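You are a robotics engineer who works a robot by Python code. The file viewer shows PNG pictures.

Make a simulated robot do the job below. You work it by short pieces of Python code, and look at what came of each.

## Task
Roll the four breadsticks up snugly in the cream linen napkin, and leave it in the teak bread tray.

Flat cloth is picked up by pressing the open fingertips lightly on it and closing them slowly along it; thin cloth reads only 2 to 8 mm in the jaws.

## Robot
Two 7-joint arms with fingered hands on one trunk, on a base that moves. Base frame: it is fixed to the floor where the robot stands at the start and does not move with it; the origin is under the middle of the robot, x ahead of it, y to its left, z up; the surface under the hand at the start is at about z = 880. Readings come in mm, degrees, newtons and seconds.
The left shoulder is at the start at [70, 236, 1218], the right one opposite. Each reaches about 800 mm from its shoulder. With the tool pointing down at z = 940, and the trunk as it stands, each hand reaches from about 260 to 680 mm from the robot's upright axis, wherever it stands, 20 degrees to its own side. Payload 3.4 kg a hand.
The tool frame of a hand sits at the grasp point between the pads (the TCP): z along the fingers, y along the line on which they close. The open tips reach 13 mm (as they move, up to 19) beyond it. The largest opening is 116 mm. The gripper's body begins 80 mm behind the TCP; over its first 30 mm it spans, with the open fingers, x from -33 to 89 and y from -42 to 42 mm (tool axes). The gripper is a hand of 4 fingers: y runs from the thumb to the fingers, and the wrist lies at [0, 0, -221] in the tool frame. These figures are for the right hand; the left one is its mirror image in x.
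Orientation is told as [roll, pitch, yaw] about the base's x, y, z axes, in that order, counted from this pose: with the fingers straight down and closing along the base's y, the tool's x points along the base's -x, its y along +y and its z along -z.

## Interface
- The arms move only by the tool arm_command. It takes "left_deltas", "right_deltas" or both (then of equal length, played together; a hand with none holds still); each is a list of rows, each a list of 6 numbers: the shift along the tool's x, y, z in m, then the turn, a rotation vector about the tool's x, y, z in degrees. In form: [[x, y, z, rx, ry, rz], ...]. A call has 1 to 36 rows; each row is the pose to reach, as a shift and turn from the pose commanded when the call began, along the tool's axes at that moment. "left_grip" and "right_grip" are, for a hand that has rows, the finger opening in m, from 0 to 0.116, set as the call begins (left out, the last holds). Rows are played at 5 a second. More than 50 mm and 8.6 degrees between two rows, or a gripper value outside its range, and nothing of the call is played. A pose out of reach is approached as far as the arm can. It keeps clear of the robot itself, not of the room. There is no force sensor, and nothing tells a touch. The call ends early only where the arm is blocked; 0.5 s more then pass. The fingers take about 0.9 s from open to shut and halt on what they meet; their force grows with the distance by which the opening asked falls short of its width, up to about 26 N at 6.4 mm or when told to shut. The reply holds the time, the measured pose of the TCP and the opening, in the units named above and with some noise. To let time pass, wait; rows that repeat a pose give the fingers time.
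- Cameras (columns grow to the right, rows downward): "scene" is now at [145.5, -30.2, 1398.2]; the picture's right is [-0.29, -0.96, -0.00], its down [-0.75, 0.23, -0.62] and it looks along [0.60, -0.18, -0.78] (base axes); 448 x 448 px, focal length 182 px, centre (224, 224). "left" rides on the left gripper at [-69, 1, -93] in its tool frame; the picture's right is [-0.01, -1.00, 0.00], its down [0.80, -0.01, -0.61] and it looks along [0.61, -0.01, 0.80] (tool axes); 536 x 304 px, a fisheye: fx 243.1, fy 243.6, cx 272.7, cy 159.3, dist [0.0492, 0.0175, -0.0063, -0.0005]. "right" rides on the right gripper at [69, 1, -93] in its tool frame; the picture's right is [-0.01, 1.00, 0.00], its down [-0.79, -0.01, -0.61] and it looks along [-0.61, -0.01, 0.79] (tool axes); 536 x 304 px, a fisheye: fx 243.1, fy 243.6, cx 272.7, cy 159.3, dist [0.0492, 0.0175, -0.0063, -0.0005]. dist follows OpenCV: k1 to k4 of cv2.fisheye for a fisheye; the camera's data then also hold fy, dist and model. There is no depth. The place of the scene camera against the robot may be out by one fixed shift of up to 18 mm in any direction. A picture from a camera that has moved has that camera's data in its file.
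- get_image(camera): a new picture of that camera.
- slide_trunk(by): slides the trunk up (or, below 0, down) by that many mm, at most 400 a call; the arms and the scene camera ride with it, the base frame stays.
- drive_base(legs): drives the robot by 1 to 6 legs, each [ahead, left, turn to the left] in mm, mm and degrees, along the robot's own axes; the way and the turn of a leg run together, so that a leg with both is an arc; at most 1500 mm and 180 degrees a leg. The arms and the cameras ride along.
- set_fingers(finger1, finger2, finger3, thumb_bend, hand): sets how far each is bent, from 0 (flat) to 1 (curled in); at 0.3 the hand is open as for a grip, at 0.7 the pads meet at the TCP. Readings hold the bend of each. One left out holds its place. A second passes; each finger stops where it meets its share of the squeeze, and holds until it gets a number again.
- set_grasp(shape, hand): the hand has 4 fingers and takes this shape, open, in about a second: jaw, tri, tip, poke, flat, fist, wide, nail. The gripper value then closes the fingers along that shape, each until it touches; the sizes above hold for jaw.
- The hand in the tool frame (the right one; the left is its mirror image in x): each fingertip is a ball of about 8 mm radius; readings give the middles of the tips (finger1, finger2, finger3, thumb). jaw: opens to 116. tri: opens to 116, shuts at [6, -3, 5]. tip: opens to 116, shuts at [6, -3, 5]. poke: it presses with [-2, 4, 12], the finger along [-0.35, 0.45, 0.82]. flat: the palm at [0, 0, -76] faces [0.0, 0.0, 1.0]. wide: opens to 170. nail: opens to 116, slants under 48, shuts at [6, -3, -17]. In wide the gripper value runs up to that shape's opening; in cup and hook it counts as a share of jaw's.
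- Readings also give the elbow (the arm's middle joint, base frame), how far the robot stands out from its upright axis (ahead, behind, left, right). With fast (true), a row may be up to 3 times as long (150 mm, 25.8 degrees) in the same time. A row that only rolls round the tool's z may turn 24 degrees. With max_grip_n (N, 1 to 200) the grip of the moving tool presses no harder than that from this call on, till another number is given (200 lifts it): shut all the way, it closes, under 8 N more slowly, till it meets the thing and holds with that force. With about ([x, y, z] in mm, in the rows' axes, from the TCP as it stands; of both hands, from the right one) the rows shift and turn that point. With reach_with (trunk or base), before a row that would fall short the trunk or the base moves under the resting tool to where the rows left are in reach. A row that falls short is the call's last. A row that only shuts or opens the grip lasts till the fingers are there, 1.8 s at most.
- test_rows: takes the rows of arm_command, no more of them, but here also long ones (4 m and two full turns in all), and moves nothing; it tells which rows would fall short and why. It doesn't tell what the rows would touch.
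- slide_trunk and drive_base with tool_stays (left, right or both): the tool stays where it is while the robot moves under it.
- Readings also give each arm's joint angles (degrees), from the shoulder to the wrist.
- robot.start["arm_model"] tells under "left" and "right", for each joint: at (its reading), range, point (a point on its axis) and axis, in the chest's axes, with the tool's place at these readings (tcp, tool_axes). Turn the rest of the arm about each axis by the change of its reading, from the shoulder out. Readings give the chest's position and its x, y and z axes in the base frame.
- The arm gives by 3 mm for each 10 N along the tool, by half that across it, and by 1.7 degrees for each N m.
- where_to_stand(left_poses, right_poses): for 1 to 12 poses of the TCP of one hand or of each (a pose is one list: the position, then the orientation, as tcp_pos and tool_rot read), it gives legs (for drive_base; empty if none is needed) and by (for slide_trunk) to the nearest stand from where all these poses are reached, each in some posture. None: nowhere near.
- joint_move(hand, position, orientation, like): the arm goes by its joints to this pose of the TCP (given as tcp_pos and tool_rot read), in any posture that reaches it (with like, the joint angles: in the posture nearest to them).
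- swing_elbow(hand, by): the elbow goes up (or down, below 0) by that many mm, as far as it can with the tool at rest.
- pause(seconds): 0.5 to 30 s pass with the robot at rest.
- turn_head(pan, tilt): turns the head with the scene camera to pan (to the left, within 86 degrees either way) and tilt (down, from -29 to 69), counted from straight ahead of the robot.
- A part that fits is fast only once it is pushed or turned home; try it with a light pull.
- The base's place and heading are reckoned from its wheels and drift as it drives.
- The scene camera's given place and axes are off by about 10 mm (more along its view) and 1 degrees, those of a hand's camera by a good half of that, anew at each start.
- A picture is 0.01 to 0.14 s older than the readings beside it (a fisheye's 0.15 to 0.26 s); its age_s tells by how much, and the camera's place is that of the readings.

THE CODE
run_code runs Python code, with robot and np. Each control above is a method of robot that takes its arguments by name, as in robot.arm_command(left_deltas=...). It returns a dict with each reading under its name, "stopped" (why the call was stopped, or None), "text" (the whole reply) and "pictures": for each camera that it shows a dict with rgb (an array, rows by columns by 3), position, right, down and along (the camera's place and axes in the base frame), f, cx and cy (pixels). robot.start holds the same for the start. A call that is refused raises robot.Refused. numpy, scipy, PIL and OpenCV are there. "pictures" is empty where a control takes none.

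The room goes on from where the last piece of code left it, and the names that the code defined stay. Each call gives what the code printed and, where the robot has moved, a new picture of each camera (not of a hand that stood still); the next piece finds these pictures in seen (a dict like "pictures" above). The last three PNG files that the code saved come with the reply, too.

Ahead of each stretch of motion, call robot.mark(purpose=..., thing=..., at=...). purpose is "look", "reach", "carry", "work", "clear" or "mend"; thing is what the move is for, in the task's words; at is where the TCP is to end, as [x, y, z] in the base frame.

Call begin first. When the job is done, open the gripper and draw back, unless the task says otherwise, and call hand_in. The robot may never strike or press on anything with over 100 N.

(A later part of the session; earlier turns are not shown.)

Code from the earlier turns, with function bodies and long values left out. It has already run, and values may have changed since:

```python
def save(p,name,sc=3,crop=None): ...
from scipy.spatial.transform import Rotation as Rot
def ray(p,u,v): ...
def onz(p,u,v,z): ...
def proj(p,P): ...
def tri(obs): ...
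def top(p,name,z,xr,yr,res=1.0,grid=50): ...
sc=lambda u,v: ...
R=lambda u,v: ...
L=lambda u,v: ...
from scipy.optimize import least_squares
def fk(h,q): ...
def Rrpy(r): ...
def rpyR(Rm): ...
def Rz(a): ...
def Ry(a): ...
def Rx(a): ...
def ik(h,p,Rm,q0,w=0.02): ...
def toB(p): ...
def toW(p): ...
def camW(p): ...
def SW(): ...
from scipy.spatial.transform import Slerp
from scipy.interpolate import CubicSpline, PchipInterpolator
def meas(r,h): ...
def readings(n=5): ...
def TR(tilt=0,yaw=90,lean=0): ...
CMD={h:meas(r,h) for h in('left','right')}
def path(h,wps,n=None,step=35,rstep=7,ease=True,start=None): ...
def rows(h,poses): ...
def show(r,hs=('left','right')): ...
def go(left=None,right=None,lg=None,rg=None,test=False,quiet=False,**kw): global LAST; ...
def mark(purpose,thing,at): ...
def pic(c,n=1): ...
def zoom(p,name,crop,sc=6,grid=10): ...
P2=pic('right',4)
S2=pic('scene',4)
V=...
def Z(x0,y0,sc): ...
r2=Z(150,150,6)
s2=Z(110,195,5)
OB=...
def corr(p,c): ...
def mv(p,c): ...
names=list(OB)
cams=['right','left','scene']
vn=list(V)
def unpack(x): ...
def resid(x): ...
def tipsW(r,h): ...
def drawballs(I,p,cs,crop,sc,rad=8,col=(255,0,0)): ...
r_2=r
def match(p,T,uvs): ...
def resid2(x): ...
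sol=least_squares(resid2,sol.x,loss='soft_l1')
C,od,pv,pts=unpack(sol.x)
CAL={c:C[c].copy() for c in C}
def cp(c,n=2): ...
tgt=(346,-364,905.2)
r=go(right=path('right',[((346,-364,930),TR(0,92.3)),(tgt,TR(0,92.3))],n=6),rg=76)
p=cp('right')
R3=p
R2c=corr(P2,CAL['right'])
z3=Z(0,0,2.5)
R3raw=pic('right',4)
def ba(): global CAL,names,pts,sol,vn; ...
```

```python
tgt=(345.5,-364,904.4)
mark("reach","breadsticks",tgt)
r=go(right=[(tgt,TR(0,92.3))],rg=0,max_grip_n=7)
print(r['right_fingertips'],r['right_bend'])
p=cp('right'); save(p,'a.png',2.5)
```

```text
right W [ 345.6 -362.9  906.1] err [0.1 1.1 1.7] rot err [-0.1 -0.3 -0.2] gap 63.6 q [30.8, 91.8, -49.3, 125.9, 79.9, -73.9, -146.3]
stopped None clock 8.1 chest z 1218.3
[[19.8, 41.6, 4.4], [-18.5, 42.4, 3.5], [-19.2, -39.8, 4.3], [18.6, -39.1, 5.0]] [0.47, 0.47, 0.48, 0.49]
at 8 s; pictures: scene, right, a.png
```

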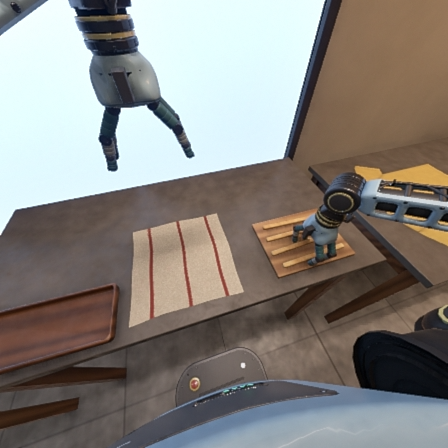

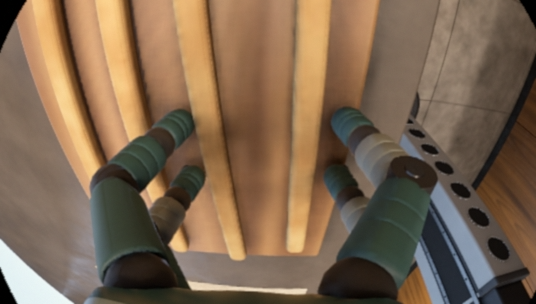

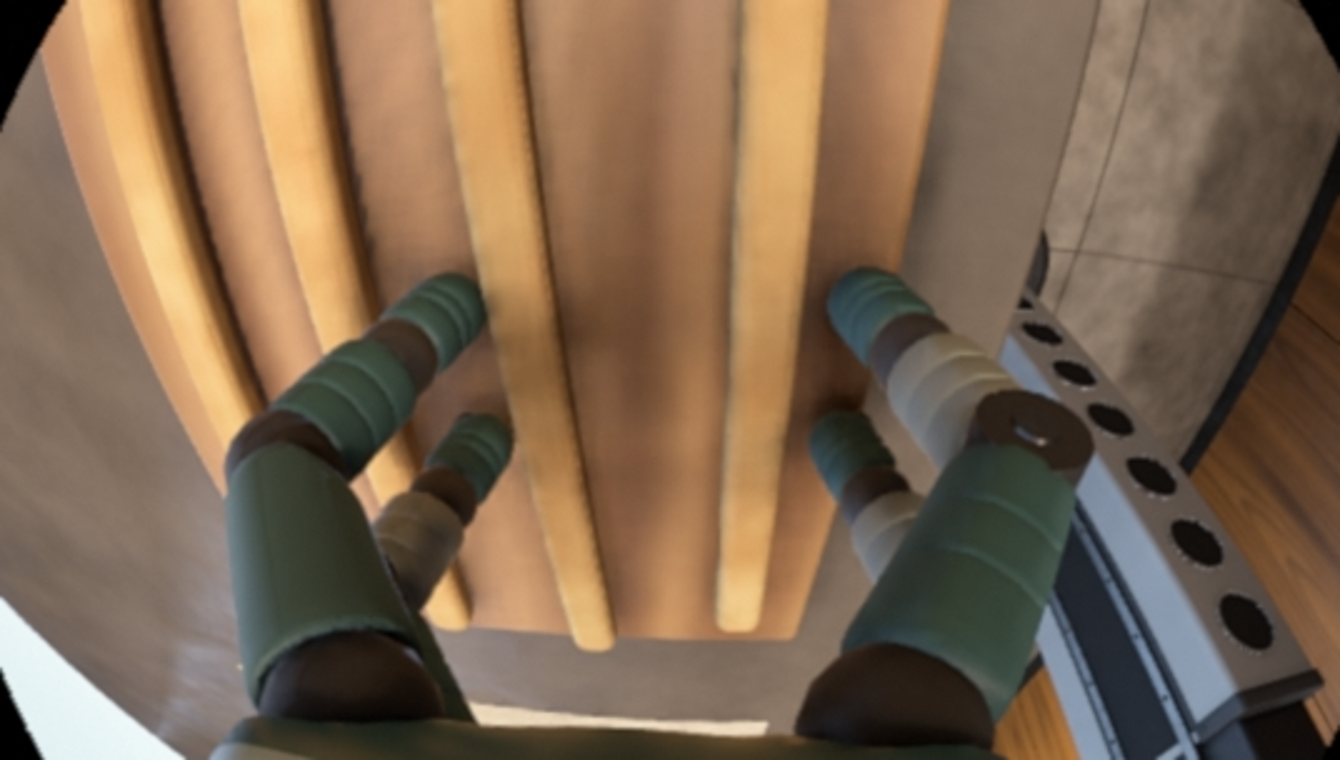

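```python
tgt=(345.5,-364,907.0)
mark("reach","breadsticks",tgt)
r=go(right=[(tgt,TR(0,92.3))]*3,rg=0,max_grip_n=7)
print(r['right_fingertips'],r['right_bend'])
p=cp('right'); save(p,'a.png',2.5)
```

```text
right W [ 345.6 -363.6  905.7] err [ 0.1  0.4 -1.3] rot err [ 0.  -0.1 -0.3] gap 31.9 q [30.7, 92.0, -49.3, 125.9, 80.0, -73.9, -146.4]
stopped None clock 9.4 chest z 1219.1
[[18.6, 21.1, 2.3], [-19.5, 20.8, 2.8], [-19.5, -19.9, 3.0], [19.1, -20.5, 2.6]] [0.61, 0.61, 0.62, 0.6]
at 9 s; pictures: scene, right, a.png
```

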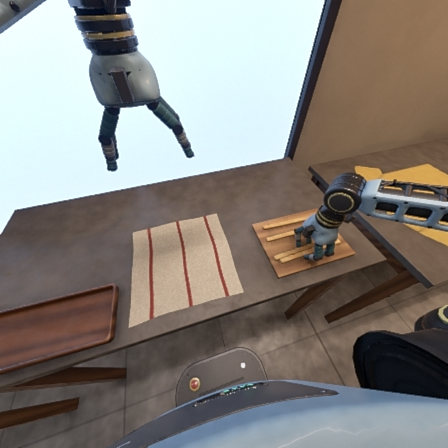

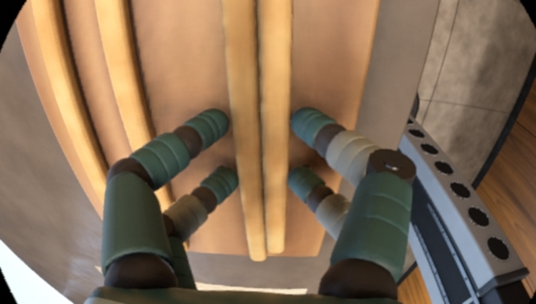

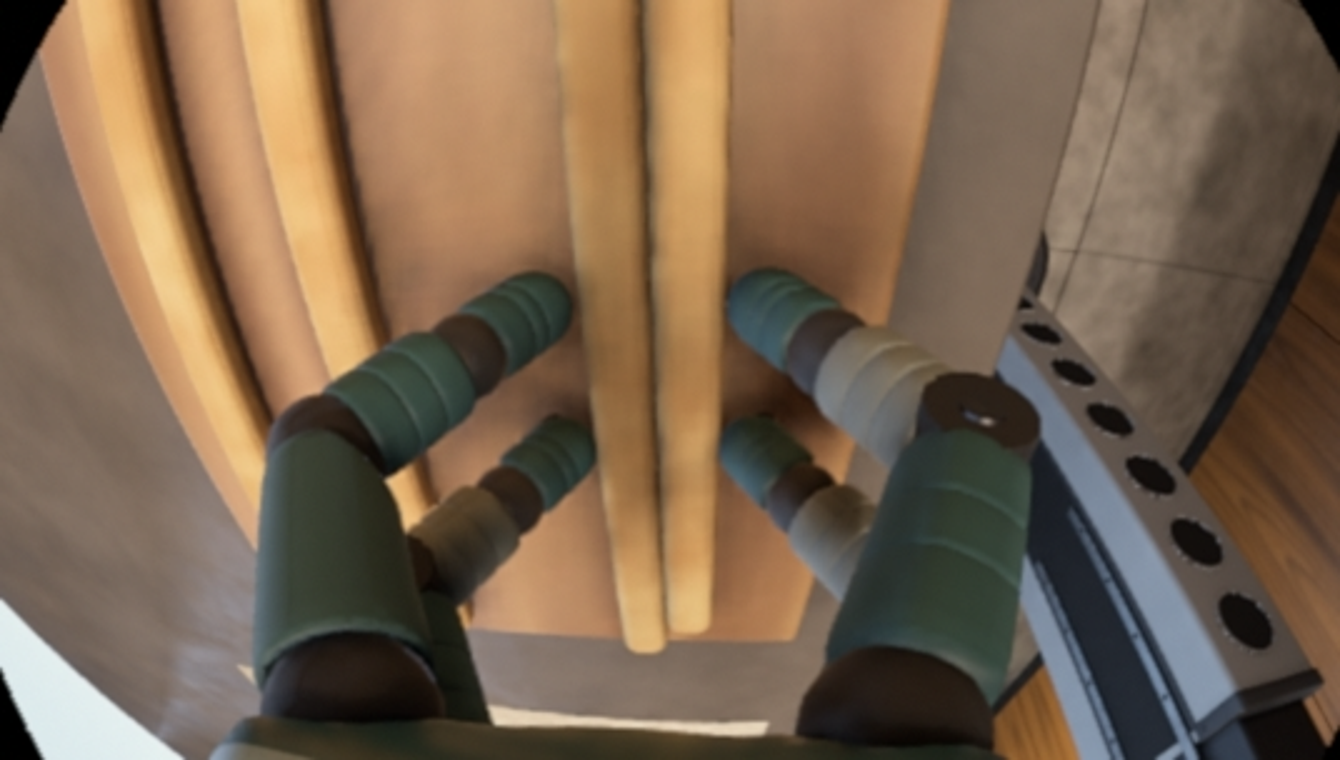

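```python
US=479; VS=10
n=20
pr=path('right',[((347,-360,940),TR(0,92.3)),((410,-190,960),TR(0,91)),((US,VS-8,930),TR(0,89.7)),((US,VS,899),TR(0,89.7))],n=n)
pl=path('left',[((485,120,1170),TR(0,35)),((500,200,1000),TR(0,90))],n=15); pl+= [pl[-1]]*(n-15)
t=go(left=pl,right=pr,test=True)
print([np.round(np.linalg.norm(a[0]-b[0])) for a,b in zip(pr[1:],pr)],[np.round(np.degrees(Rot.from_matrix(a[1]@b[1].T).magnitude()),1) for a,b in zip(pl[1:],pl)])
```

```text
every row is in reach
left fingertips at the last pose, as now bent (base frame): [[694.0, 76.0, 995.0], [679.0, 42.0, 995.0], [800.0, -12.0, 995.0], [815.0, 23.0, 995.0]]
right fingertips at the last pose, as now bent (base frame): [[625.0, -142.0, 896.0], [641.0, -108.0, 896.0], [678.0, -125.0, 897.0], [663.0, -159.0, 897.0]]
[np.float64(12.0), np.float64(9.0), np.float64(15.0), np.float64(21.0), np.float64(26.0), np.float64(30.0), np.float64(33.0), np.float64(32.0), np.float64(28.0), np.float64(30.0), np.float64(32.0), np.float64(31.0), np.float64(29.0), np.float64(25.0), np.float64(20.0), np.float64(16.0), np.float64(11.0), np.float64(13.0), np.float64(21.0)] [np.float64(5.1), np.float64(5.4), np.float64(5.9), np.float64(6.4), np.float64(6.8), np.float64(7.1), np.float64(7.2), np.float64(7.1), np.float64(6.8), np.float64(6.4), np.float64(5.9), np.float64(5.4), np.float64(5.1), np.float64(4.9), np.float64(0.0), np.float64(0.0), np.float64(0.0), np.float64(0.0), np.float64(0.0)]
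at 9 s; pictures: scene
```

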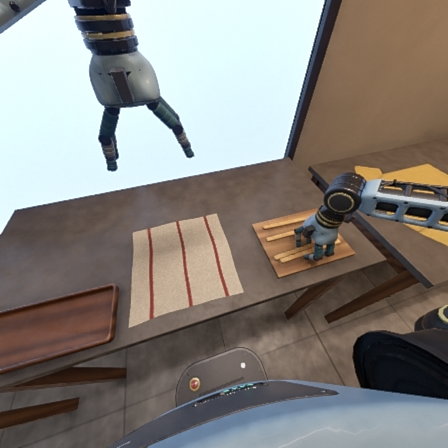

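```python
def path(h,wps,n=None,step=35,rstep=6.5,ease=0.6,start=None):
    st=start or CMD[h]
    P=np.array([st[0]]+[np.array(w[0],float) for w in wps]); Rs=Rot.from_matrix([st[1]]+[w[1] for w in wps])
    dl=np.linalg.norm(np.diff(P,axis=0),axis=1); da=np.degrees((Rs[:-1].inv()*Rs[1:]).magnitude())
    T=np.r_[0,np.cumsum(np.maximum(np.maximum(dl/step,da/rstep),1e-3))]
    tt=np.linspace(0,T[-1],400); f=PchipInterpolator(T,P); sl=Slerp(T,Rs); pp=f(tt); rr=sl(np.clip(tt,0,T[-1]))
    c=np.r_[0,np.cumsum(np.maximum(np.linalg.norm(np.diff(pp,axis=0),axis=1)/step,np.degrees((rr[:-1].inv()*rr[1:]).magnitude())/rstep)+1e-9)]
    if n is None: n=max(1,int(np.ceil(c[-1]*(1+ease*0.6))))
    x=np.arange(1,n+1)/n; x=x-ease*np.sin(2*np.pi*x)/(2*np.pi)
    t=np.clip(np.interp(x*c[-1],c,tt),0,T[-1])
    return list(zip(f(t),sl(t).as_matrix()))
mark("carry","breadsticks",(US,VS,894))
r=go(right=path('right',[((346,-363,935),TR(0,92.3))],n=4))
print(r['right_fingertips'],r['right_bend'])
```

```text
right W [ 346.1 -363.   934.1] err [ 0.1 -0.  -0.9] rot err [ 0.  -0.2 -0.3] gap 29.0 q [33.0, 93.9, -46.7, 127.5, 83.9, -76.9, -146.8]
stopped None clock 11.4 chest z 1219.2
[[19.4, 20.9, 3.6], [-18.7, 21.3, 4.1], [-19.0, -19.8, 4.1], [18.5, -19.9, 3.5]] [0.61, 0.61, 0.62, 0.61]
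at 11 s; pictures: scene, right
```

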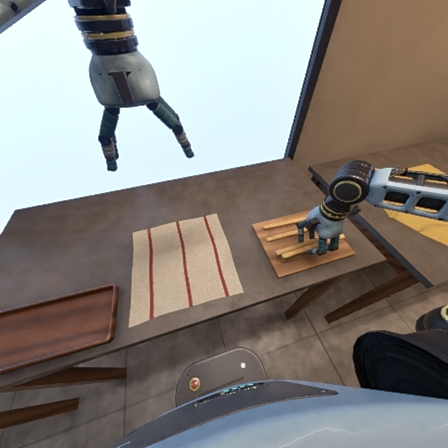

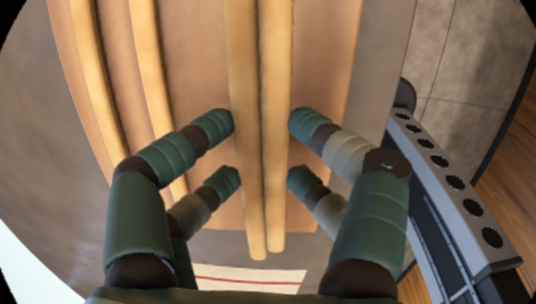

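```python
n=18
pr=path('right',[((400,-220,955),TR(0,91)),((US-4,VS-25,930),TR(0,89.7)),((US,VS,901),TR(0,89.7))],n=n)
pl=path('left',[((485,130,1160),TR(0,38)),((500,200,1000),TR(0,90))],n=15,ease=0.3); pl+= [pl[-1]]*(n-15)
r=go(left=pl,right=pr)
PL=cp('left'); PR=cp('right'); PS=cp('scene')
save(PL,'a.png',2.5); save(PR,'b.png',2.5)
```

```text
left W [ 500.1  200.8 1001.6] err [0.1 0.8 1.6] rot err [ 0.   0.1 -0.1] gap 116.0 q [104.0, 45.4, -106.8, 97.0, -81.1, 82.2, 49.9]
right W [480.7   8.8 902.3] err [ 1.7 -1.2  1.3] rot err [-0.2 -0.1 -0.2] gap 29.1 q [63.1, 8.8, -71.6, 78.7, 60.8, -97.0, -116.2]
stopped None clock 16.2 chest z 1217.2
at 16 s; pictures: scene, right, left, a.png, b.png
```

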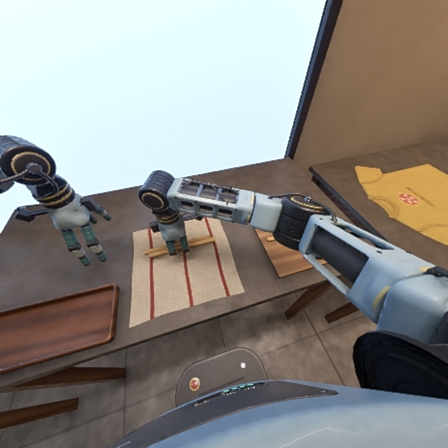

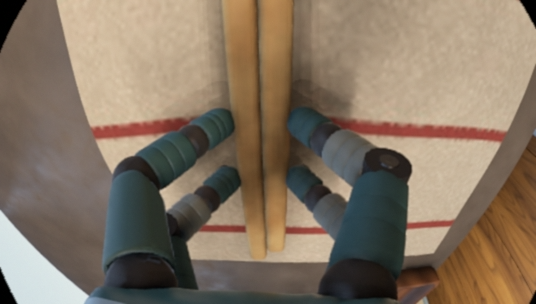

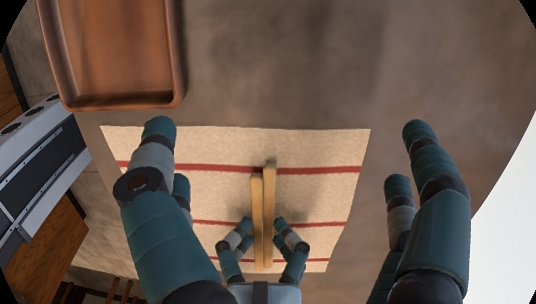

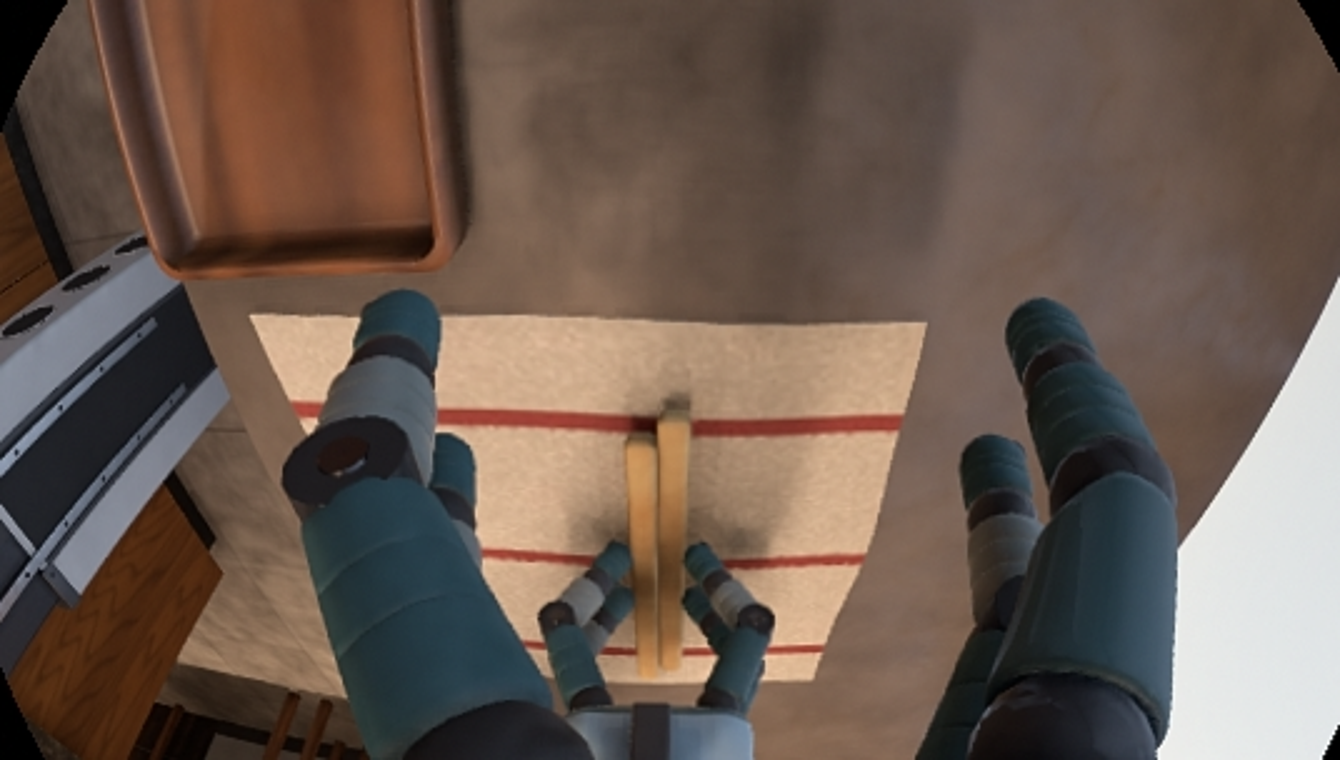

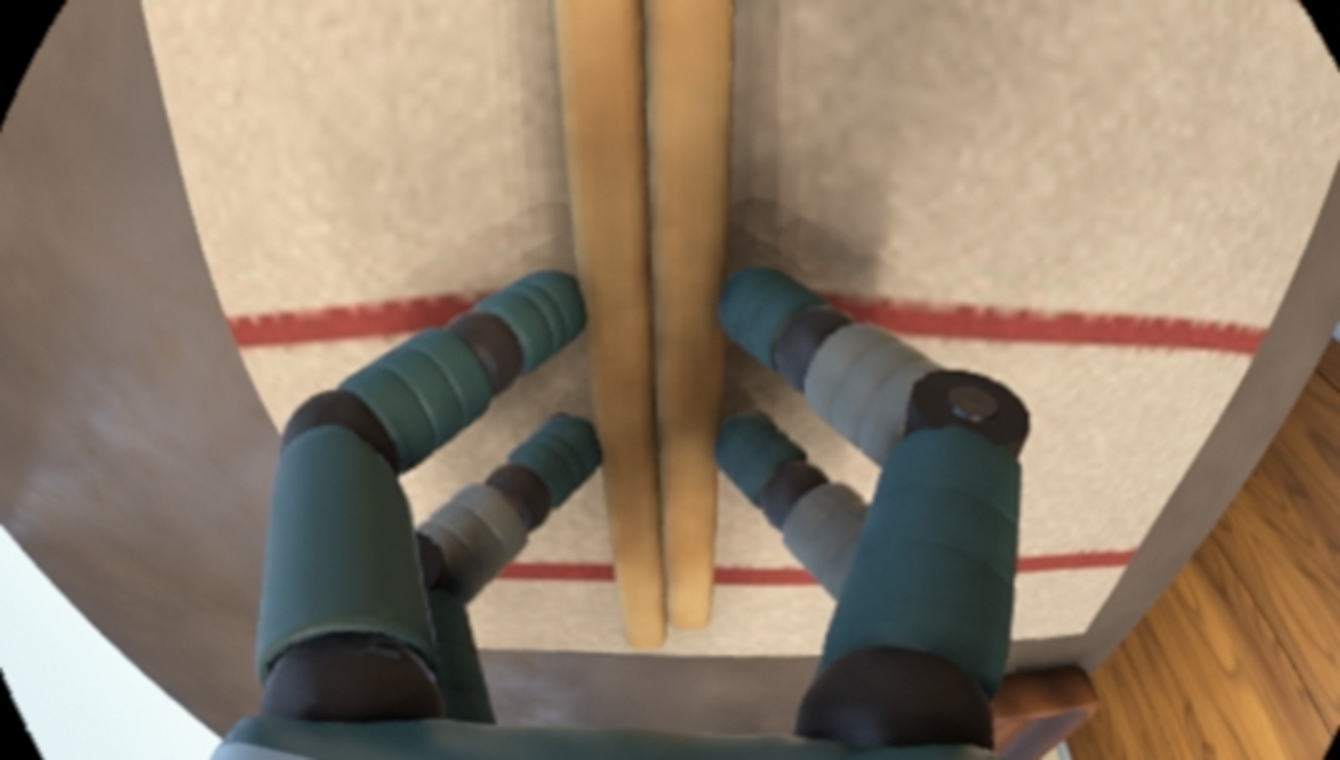

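```python
top(PL,'a.png',881,(260,620),(-180,220),0.4,grid=20)
top(PR,'b.png',881,(260,620),(-180,220),0.4,grid=20)
print(tri([(PL,*z3(676,418)),(PR,*z3(645,647))]),tri([(PL,*z3(641,442)),(PR,*z3(690,630))]))
print(tri([(PL,*z3(901,423)),(corr(S2,CAL['scene']),*s2(194,168))]), tri([(PL,*z3(863,559)),(PR,*z3(233,333))]))
```

```text
(array([488. , 118.7, 897.9]), [0.6, 0.6]) (array([472.7, 106.3, 898.7]), [0.4, 0.4])
(array([592.5, 102.4, 880. ]), [1.2, 1.2]) (array([5.961e+02, 8.000e-01, 8.813e+02]), [0.7, 0.7])
at 16 s; pictures: a.png, b.png
```

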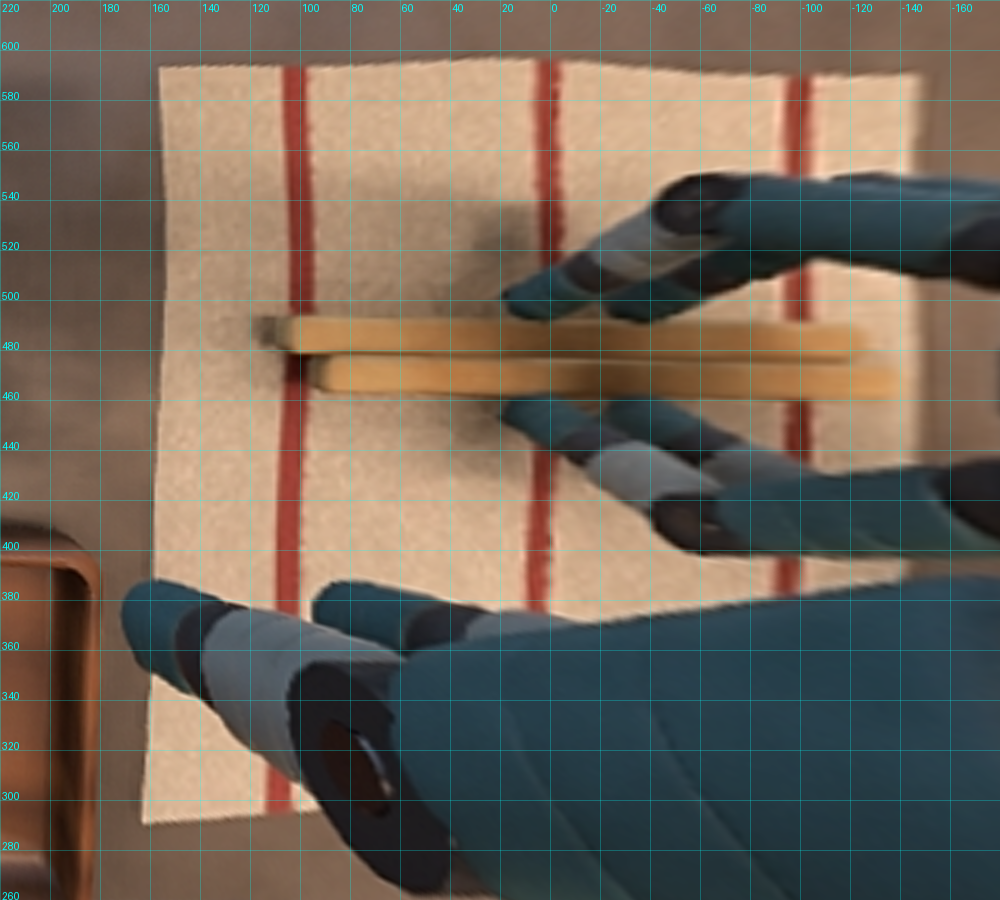

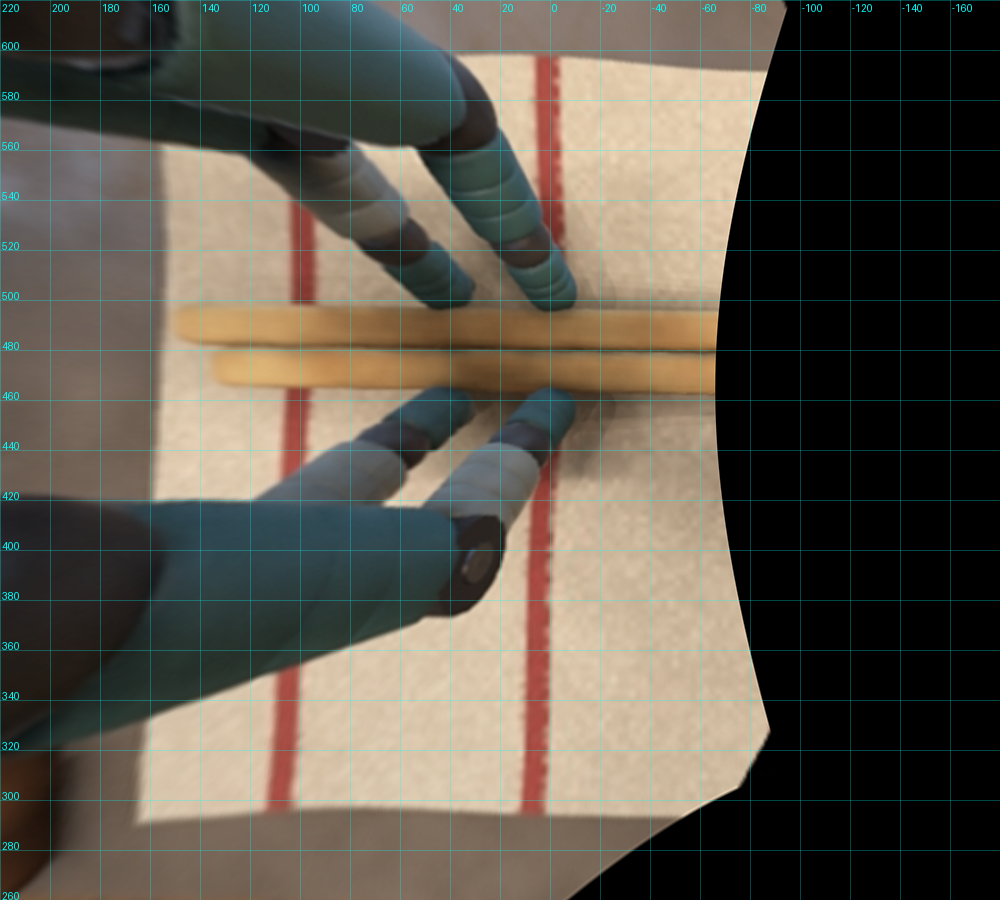

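```python
VS=7
mark("carry","breadsticks",(US,VS,895))
r=go(right=path('right',[((US,VS,894.6),TR(0,89.7))],n=2))
print(r['right_fingertips'])
mark("clear","breadsticks",(US,VS,925))
r=go(right=[((US,VS,895.5),TR(0,89.7))],rg=44)
print(r['right_fingertips'])
PL=cp('left'); zoom(PL,'a.png',(200,140,340,290),6)
```

```text
right W [480.6   7.8 895.9] err [1.6 0.8 1.3] rot err [-0.2 -0.1 -0.2] gap 29.1 q [62.5, 9.2, -71.9, 78.6, 60.4, -96.3, -116.6]
stopped None clock 17.1 chest z 1217.2
[[19.4, 20.9, 3.6], [-18.7, 21.3, 4.1], [-19.2, -20.4, 2.3], [18.5, -19.9, 3.5]]
right W [479.9   5.4 896.9] err [ 0.9 -1.6  1.4] rot err [-0.2 -0.1 -0.2] gap 42.8 q [62.5, 9.4, -71.9, 79.0, 60.5, -96.4, -116.5]
stopped None clock 18.3 chest z 1217.2
[[17.9, 29.5, 5.1], [-18.9, 30.2, 4.8], [-19.3, -28.9, 3.9], [18.6, -29.8, 5.1]]
at 18 s; pictures: scene, right, a.png
```

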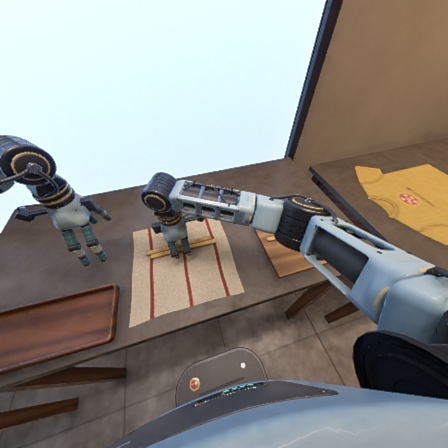

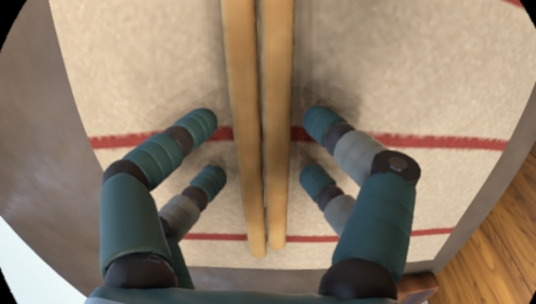

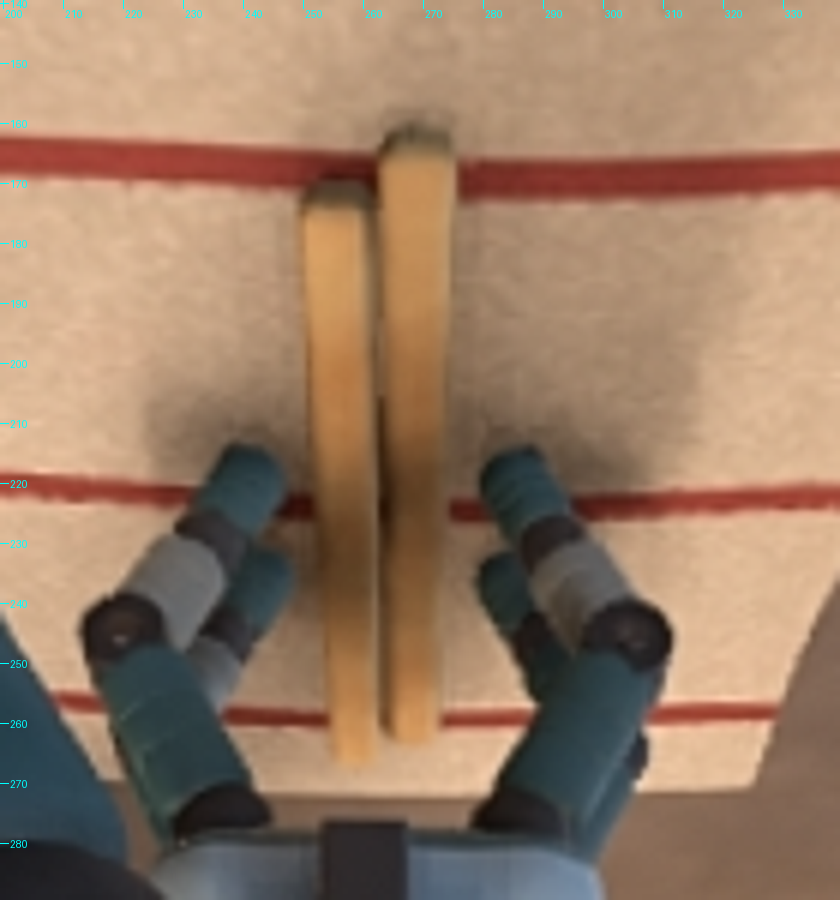

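```python
tgt=(434.4,-368.4,907.6)
mark("reach","breadsticks",tgt)
r=go(right=path('right',[((US,VS-3,925),TR(0,89.7)),((460,-180,955),TR(0,89)),((435,-360,938),TR(0,88.5)),(tgt,TR(0,88.5))],n=17),rg=74)
print(r['right_fingertips'])
PL=cp('left'); top(PL,'a.png',893,(440,520),(-140,160),0.25,grid=10)
```

```text
right W [ 434.7 -367.3  907.9] err [0.3 1.1 0.3] rot err [-0.1 -0.1  0.2] gap 74.1 q [46.1, 72.9, -54.8, 105.7, 76.4, -85.9, -149.5]
stopped None clock 23.1 chest z 1216.6
[[18.8, 44.9, 4.9], [-19.6, 45.6, 5.1], [-19.0, -44.8, 4.5], [18.4, -45.6, 5.6]]
at 23 s; pictures: scene, right, a.png
```

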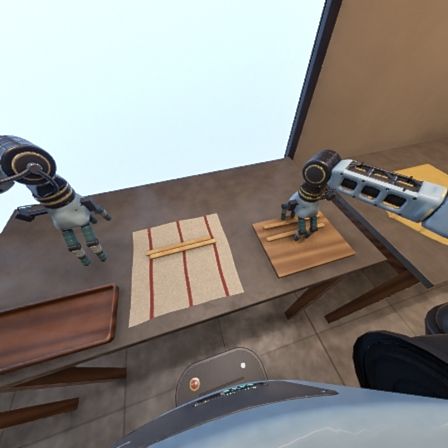

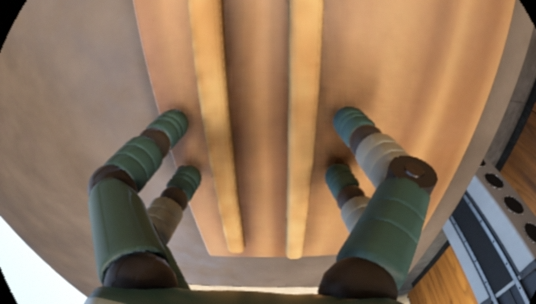

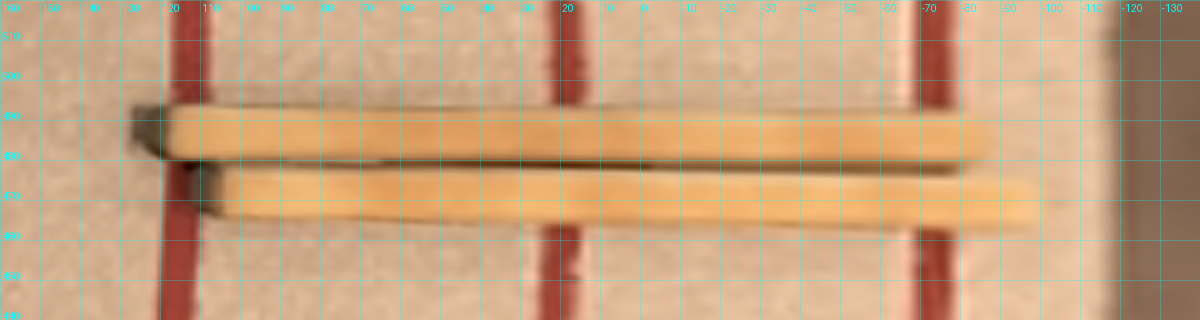

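```python
r=go(right=[(tgt,TR(0,88.5))],rg=0,max_grip_n=7)
print(r['right_fingertips'],r['right_bend'])
if r['right_finger_gap']<36:
    mark("carry","breadsticks",(US,VS,909))
    r=go(right=path('right',[((435,-366,937),TR(0,88.5))],n=4)); print(r['right_fingertips'])
```

```text
right W [ 434.7 -367.3  908.2] err [0.3 1.1 0.6] rot err [-0.1 -0.1  0.2] gap 34.7 q [46.1, 72.9, -54.8, 105.7, 76.4, -86.0, -149.6]
stopped None clock 24.6 chest z 1216.6
[[18.7, 26.7, 4.8], [-18.6, 28.4, 4.6], [-18.8, -27.2, 5.2], [19.1, -25.2, 5.0]] [0.57, 0.56, 0.57, 0.59]
right W [ 435.5 -366.4  938.4] err [ 0.5 -0.4  1.4] rot err [-0.1 -0.1  0.2] gap 23.9 q [48.6, 73.5, -52.7, 107.4, 78.5, -90.2, -148.8]
stopped None clock 26.0 chest z 1216.6
[[20.0, 21.0, 4.7], [-19.1, 21.0, 4.8], [-19.4, -20.1, 4.8], [19.2, -19.2, 4.0]]
at 26 s; pictures: scene, right
```

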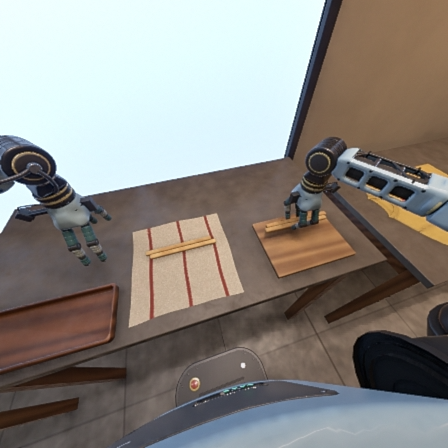

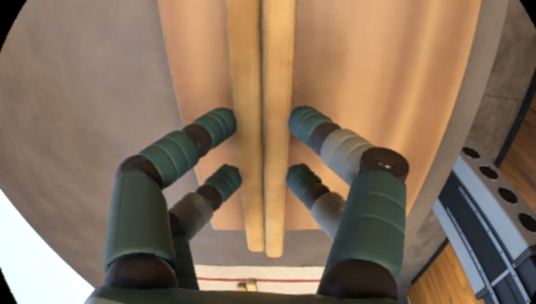

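```python
r=go(right=path('right',[((455,-200,962),TR(0,89)),((477,VS-22,942),TR(0,89.6)),((477.6,VS,915),TR(0,89.6))],n=16))
PL=cp('left',3); PR=cp('right',3)
zoom(PL,'a.png',(200,140,340,290),6)
top(PL,'b.png',912,(440,520),(-140,160),0.25,grid=10)
save(PR,'c.png',2.5)
```

```text
right W [478.8   8.5 915.3] err [1.2 1.5 0.3] rot err [-0.  -0.1 -0. ] gap 23.9 q [63.0, 9.1, -69.9, 80.4, 60.6, -99.0, -115.8]
stopped None clock 30.0 chest z 1219.3
at 30 s; pictures: scene, right, a.png, b.png, c.png
```

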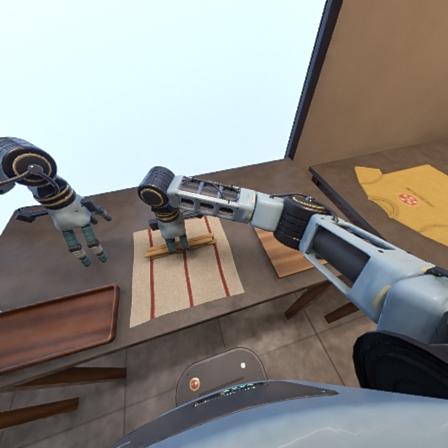

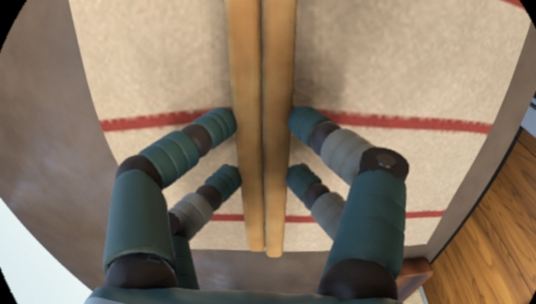

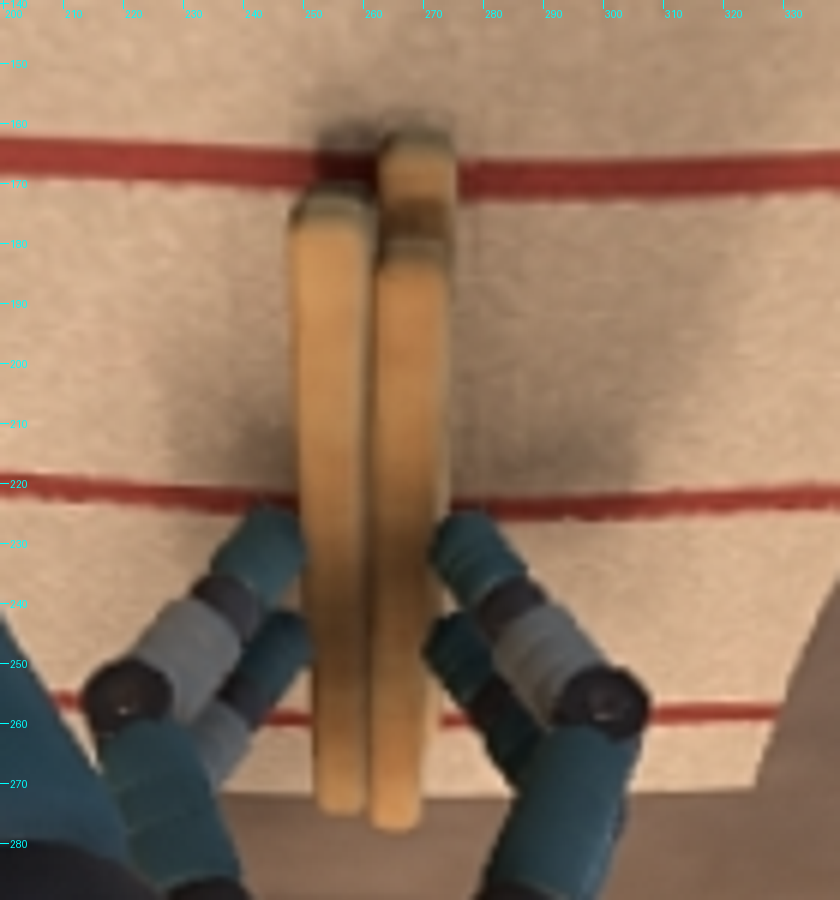

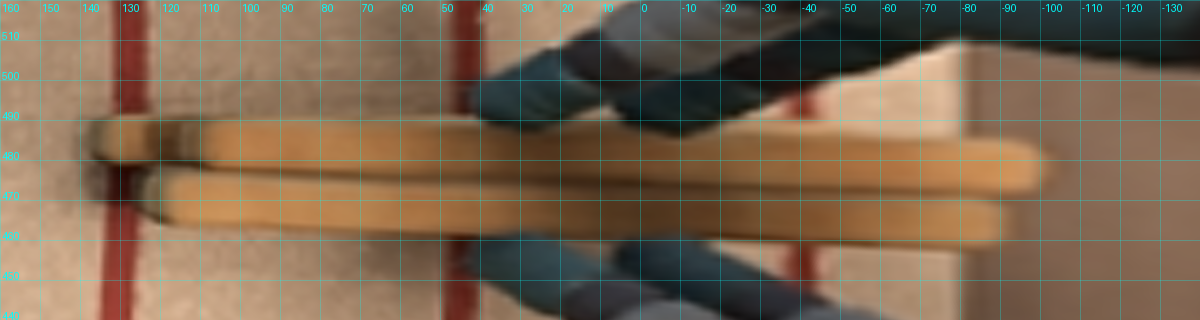

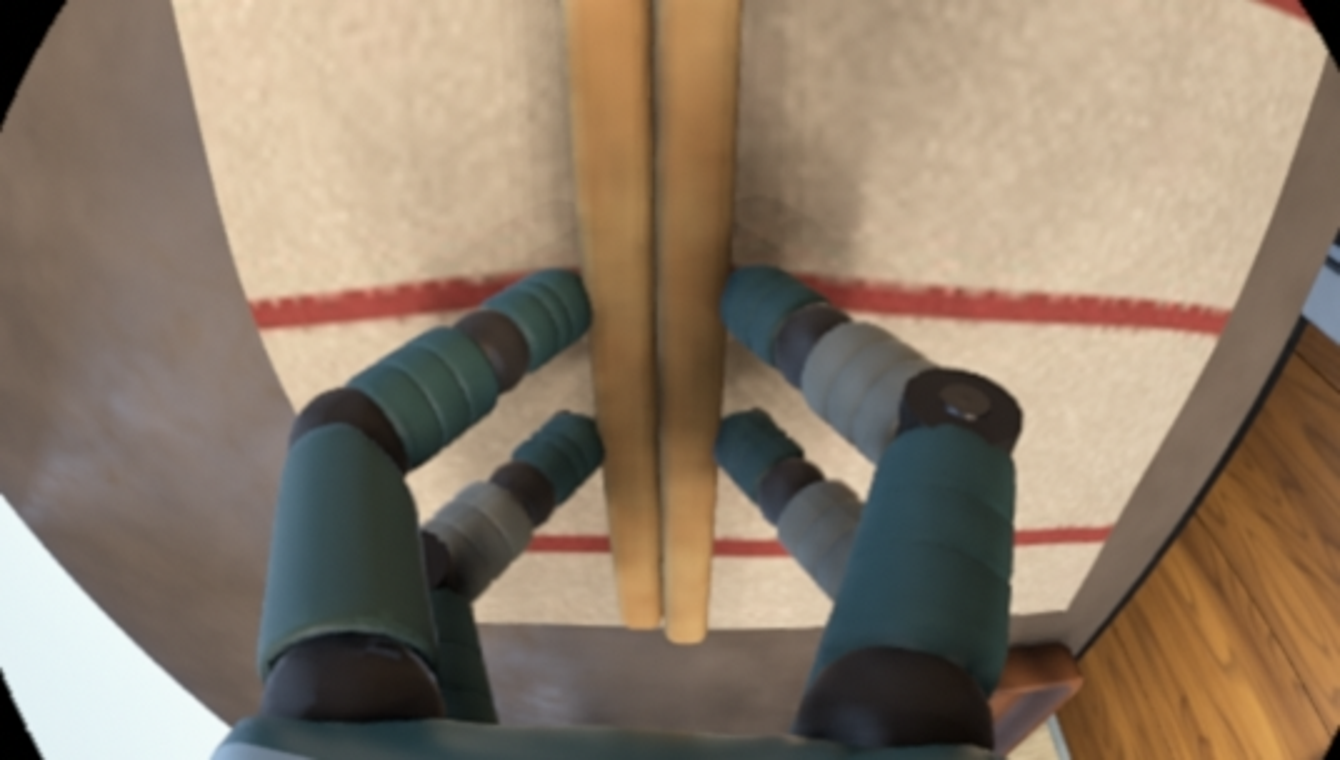

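```python
r=go(right=path('right',[((481,VS-1,912),TR(0,90.5)),((481.2,VS-1,907.3),TR(0,90.6))],n=3))
print(r['right_fingertips'])
PL=cp('left',3)
zoom(PL,'a.png',(200,140,340,290),6)
top(PL,'b.png',905,(440,520),(-140,160),0.25,grid=10)
```

```text
right W [480.6   5.8 907.7] err [-0.6 -0.2  0.4] rot err [-0.1 -0.2 -0.2] gap 24.5 q [62.7, 9.1, -70.5, 79.2, 60.2, -97.9, -117.5]
stopped None clock 31.6 chest z 1219.3
[[20.0, 21.0, 4.7], [-19.1, 21.0, 4.8], [-18.9, -17.8, 4.0], [19.2, -19.2, 4.0]]
at 32 s; pictures: scene, right, a.png, b.png
```

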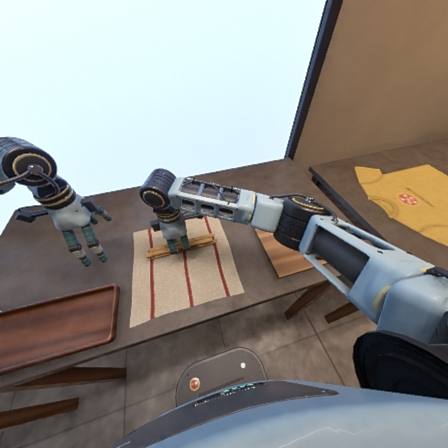

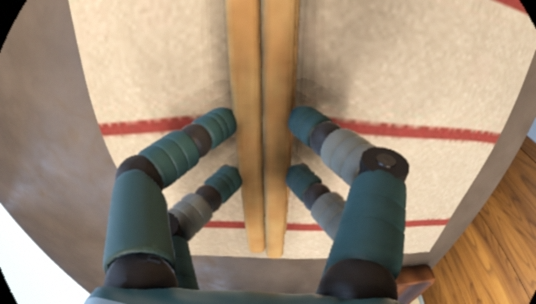

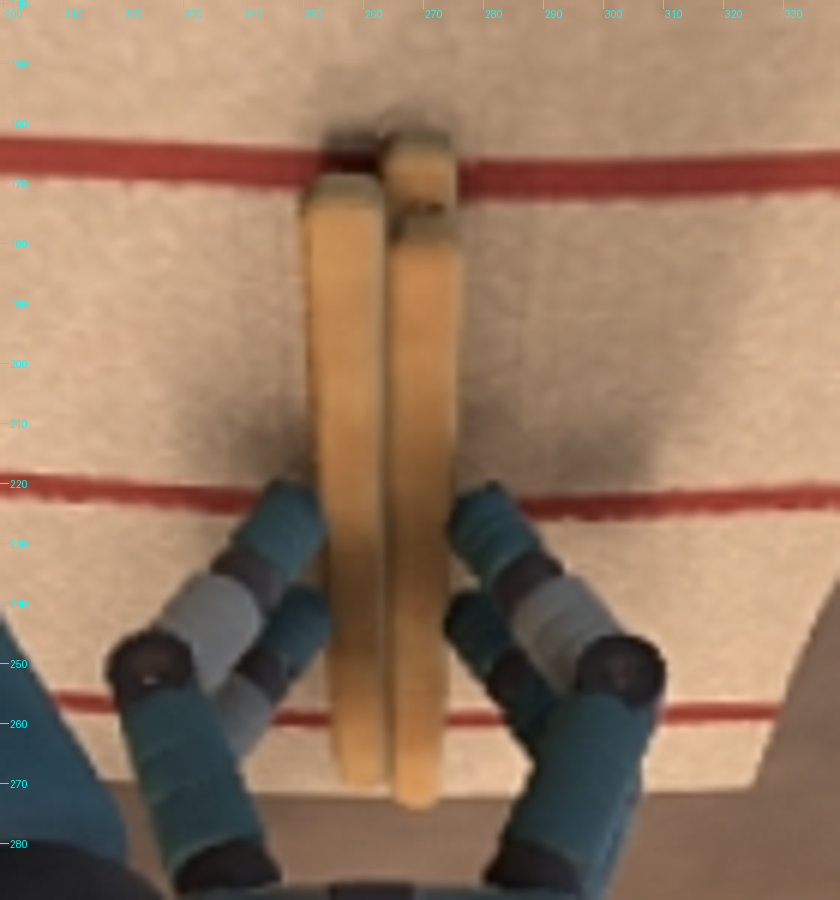

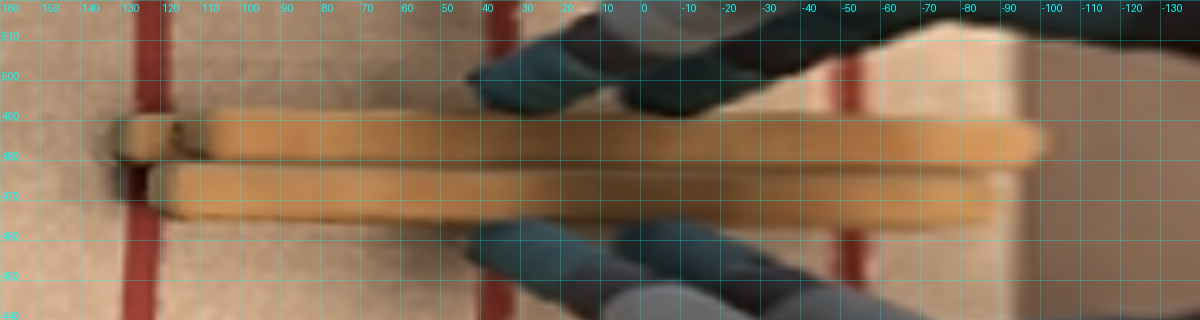

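```python
mark("clear","breadsticks",(484,0,940))
r=go(right=[CMD['right']],rg=38,quiet=True)
LP=(566,85); RP=(563.5,-75)
n=10
pr=path('right',[((482,4,935),TR(0,90.5)),((540,-55,932),TR(0,90)),((*RP,899),TR(0,90))],n=n)
pl=path('left',[((555,105,945),TR(0,90)),((*LP,899),TR(0,90))],n=n)
mark("reach","cream linen napkin",(*RP,893))
r=go(left=pl,right=pr,lg=30)
print(r['left_fingertips'],r['right_fingertips'])
PL=cp('left',2); PR=cp('right',2)
save(PL,'a.png',2.5); save(PR,'b.png',2.5)
```

```text
left W [564.6  85.  899.9] err [-1.4  0.   0.9] rot err [ 0.   0.1 -0.1] gap 29.5 q [88.5, 15.4, -107.0, 63.4, -83.4, 73.8, 47.6]
right W [564.  -76.1 899.3] err [ 0.5 -1.1  0.3] rot err [ 0.1 -0.3  0.1] gap 39.0 q [66.3, 12.2, -67.5, 62.1, 61.4, -92.9, -135.9]
stopped None clock 36.2 chest z 1219.8
[[-18.9, 22.5, 4.0], [19.2, 23.3, 5.3], [19.3, -23.2, 4.6], [-19.2, -23.4, 4.8]] [[19.1, 27.5, 5.3], [-19.8, 26.1, 4.5], [-18.4, -27.0, 3.8], [18.7, -26.5, 4.3]]
at 36 s; pictures: scene, right, left, a.png, b.png
```

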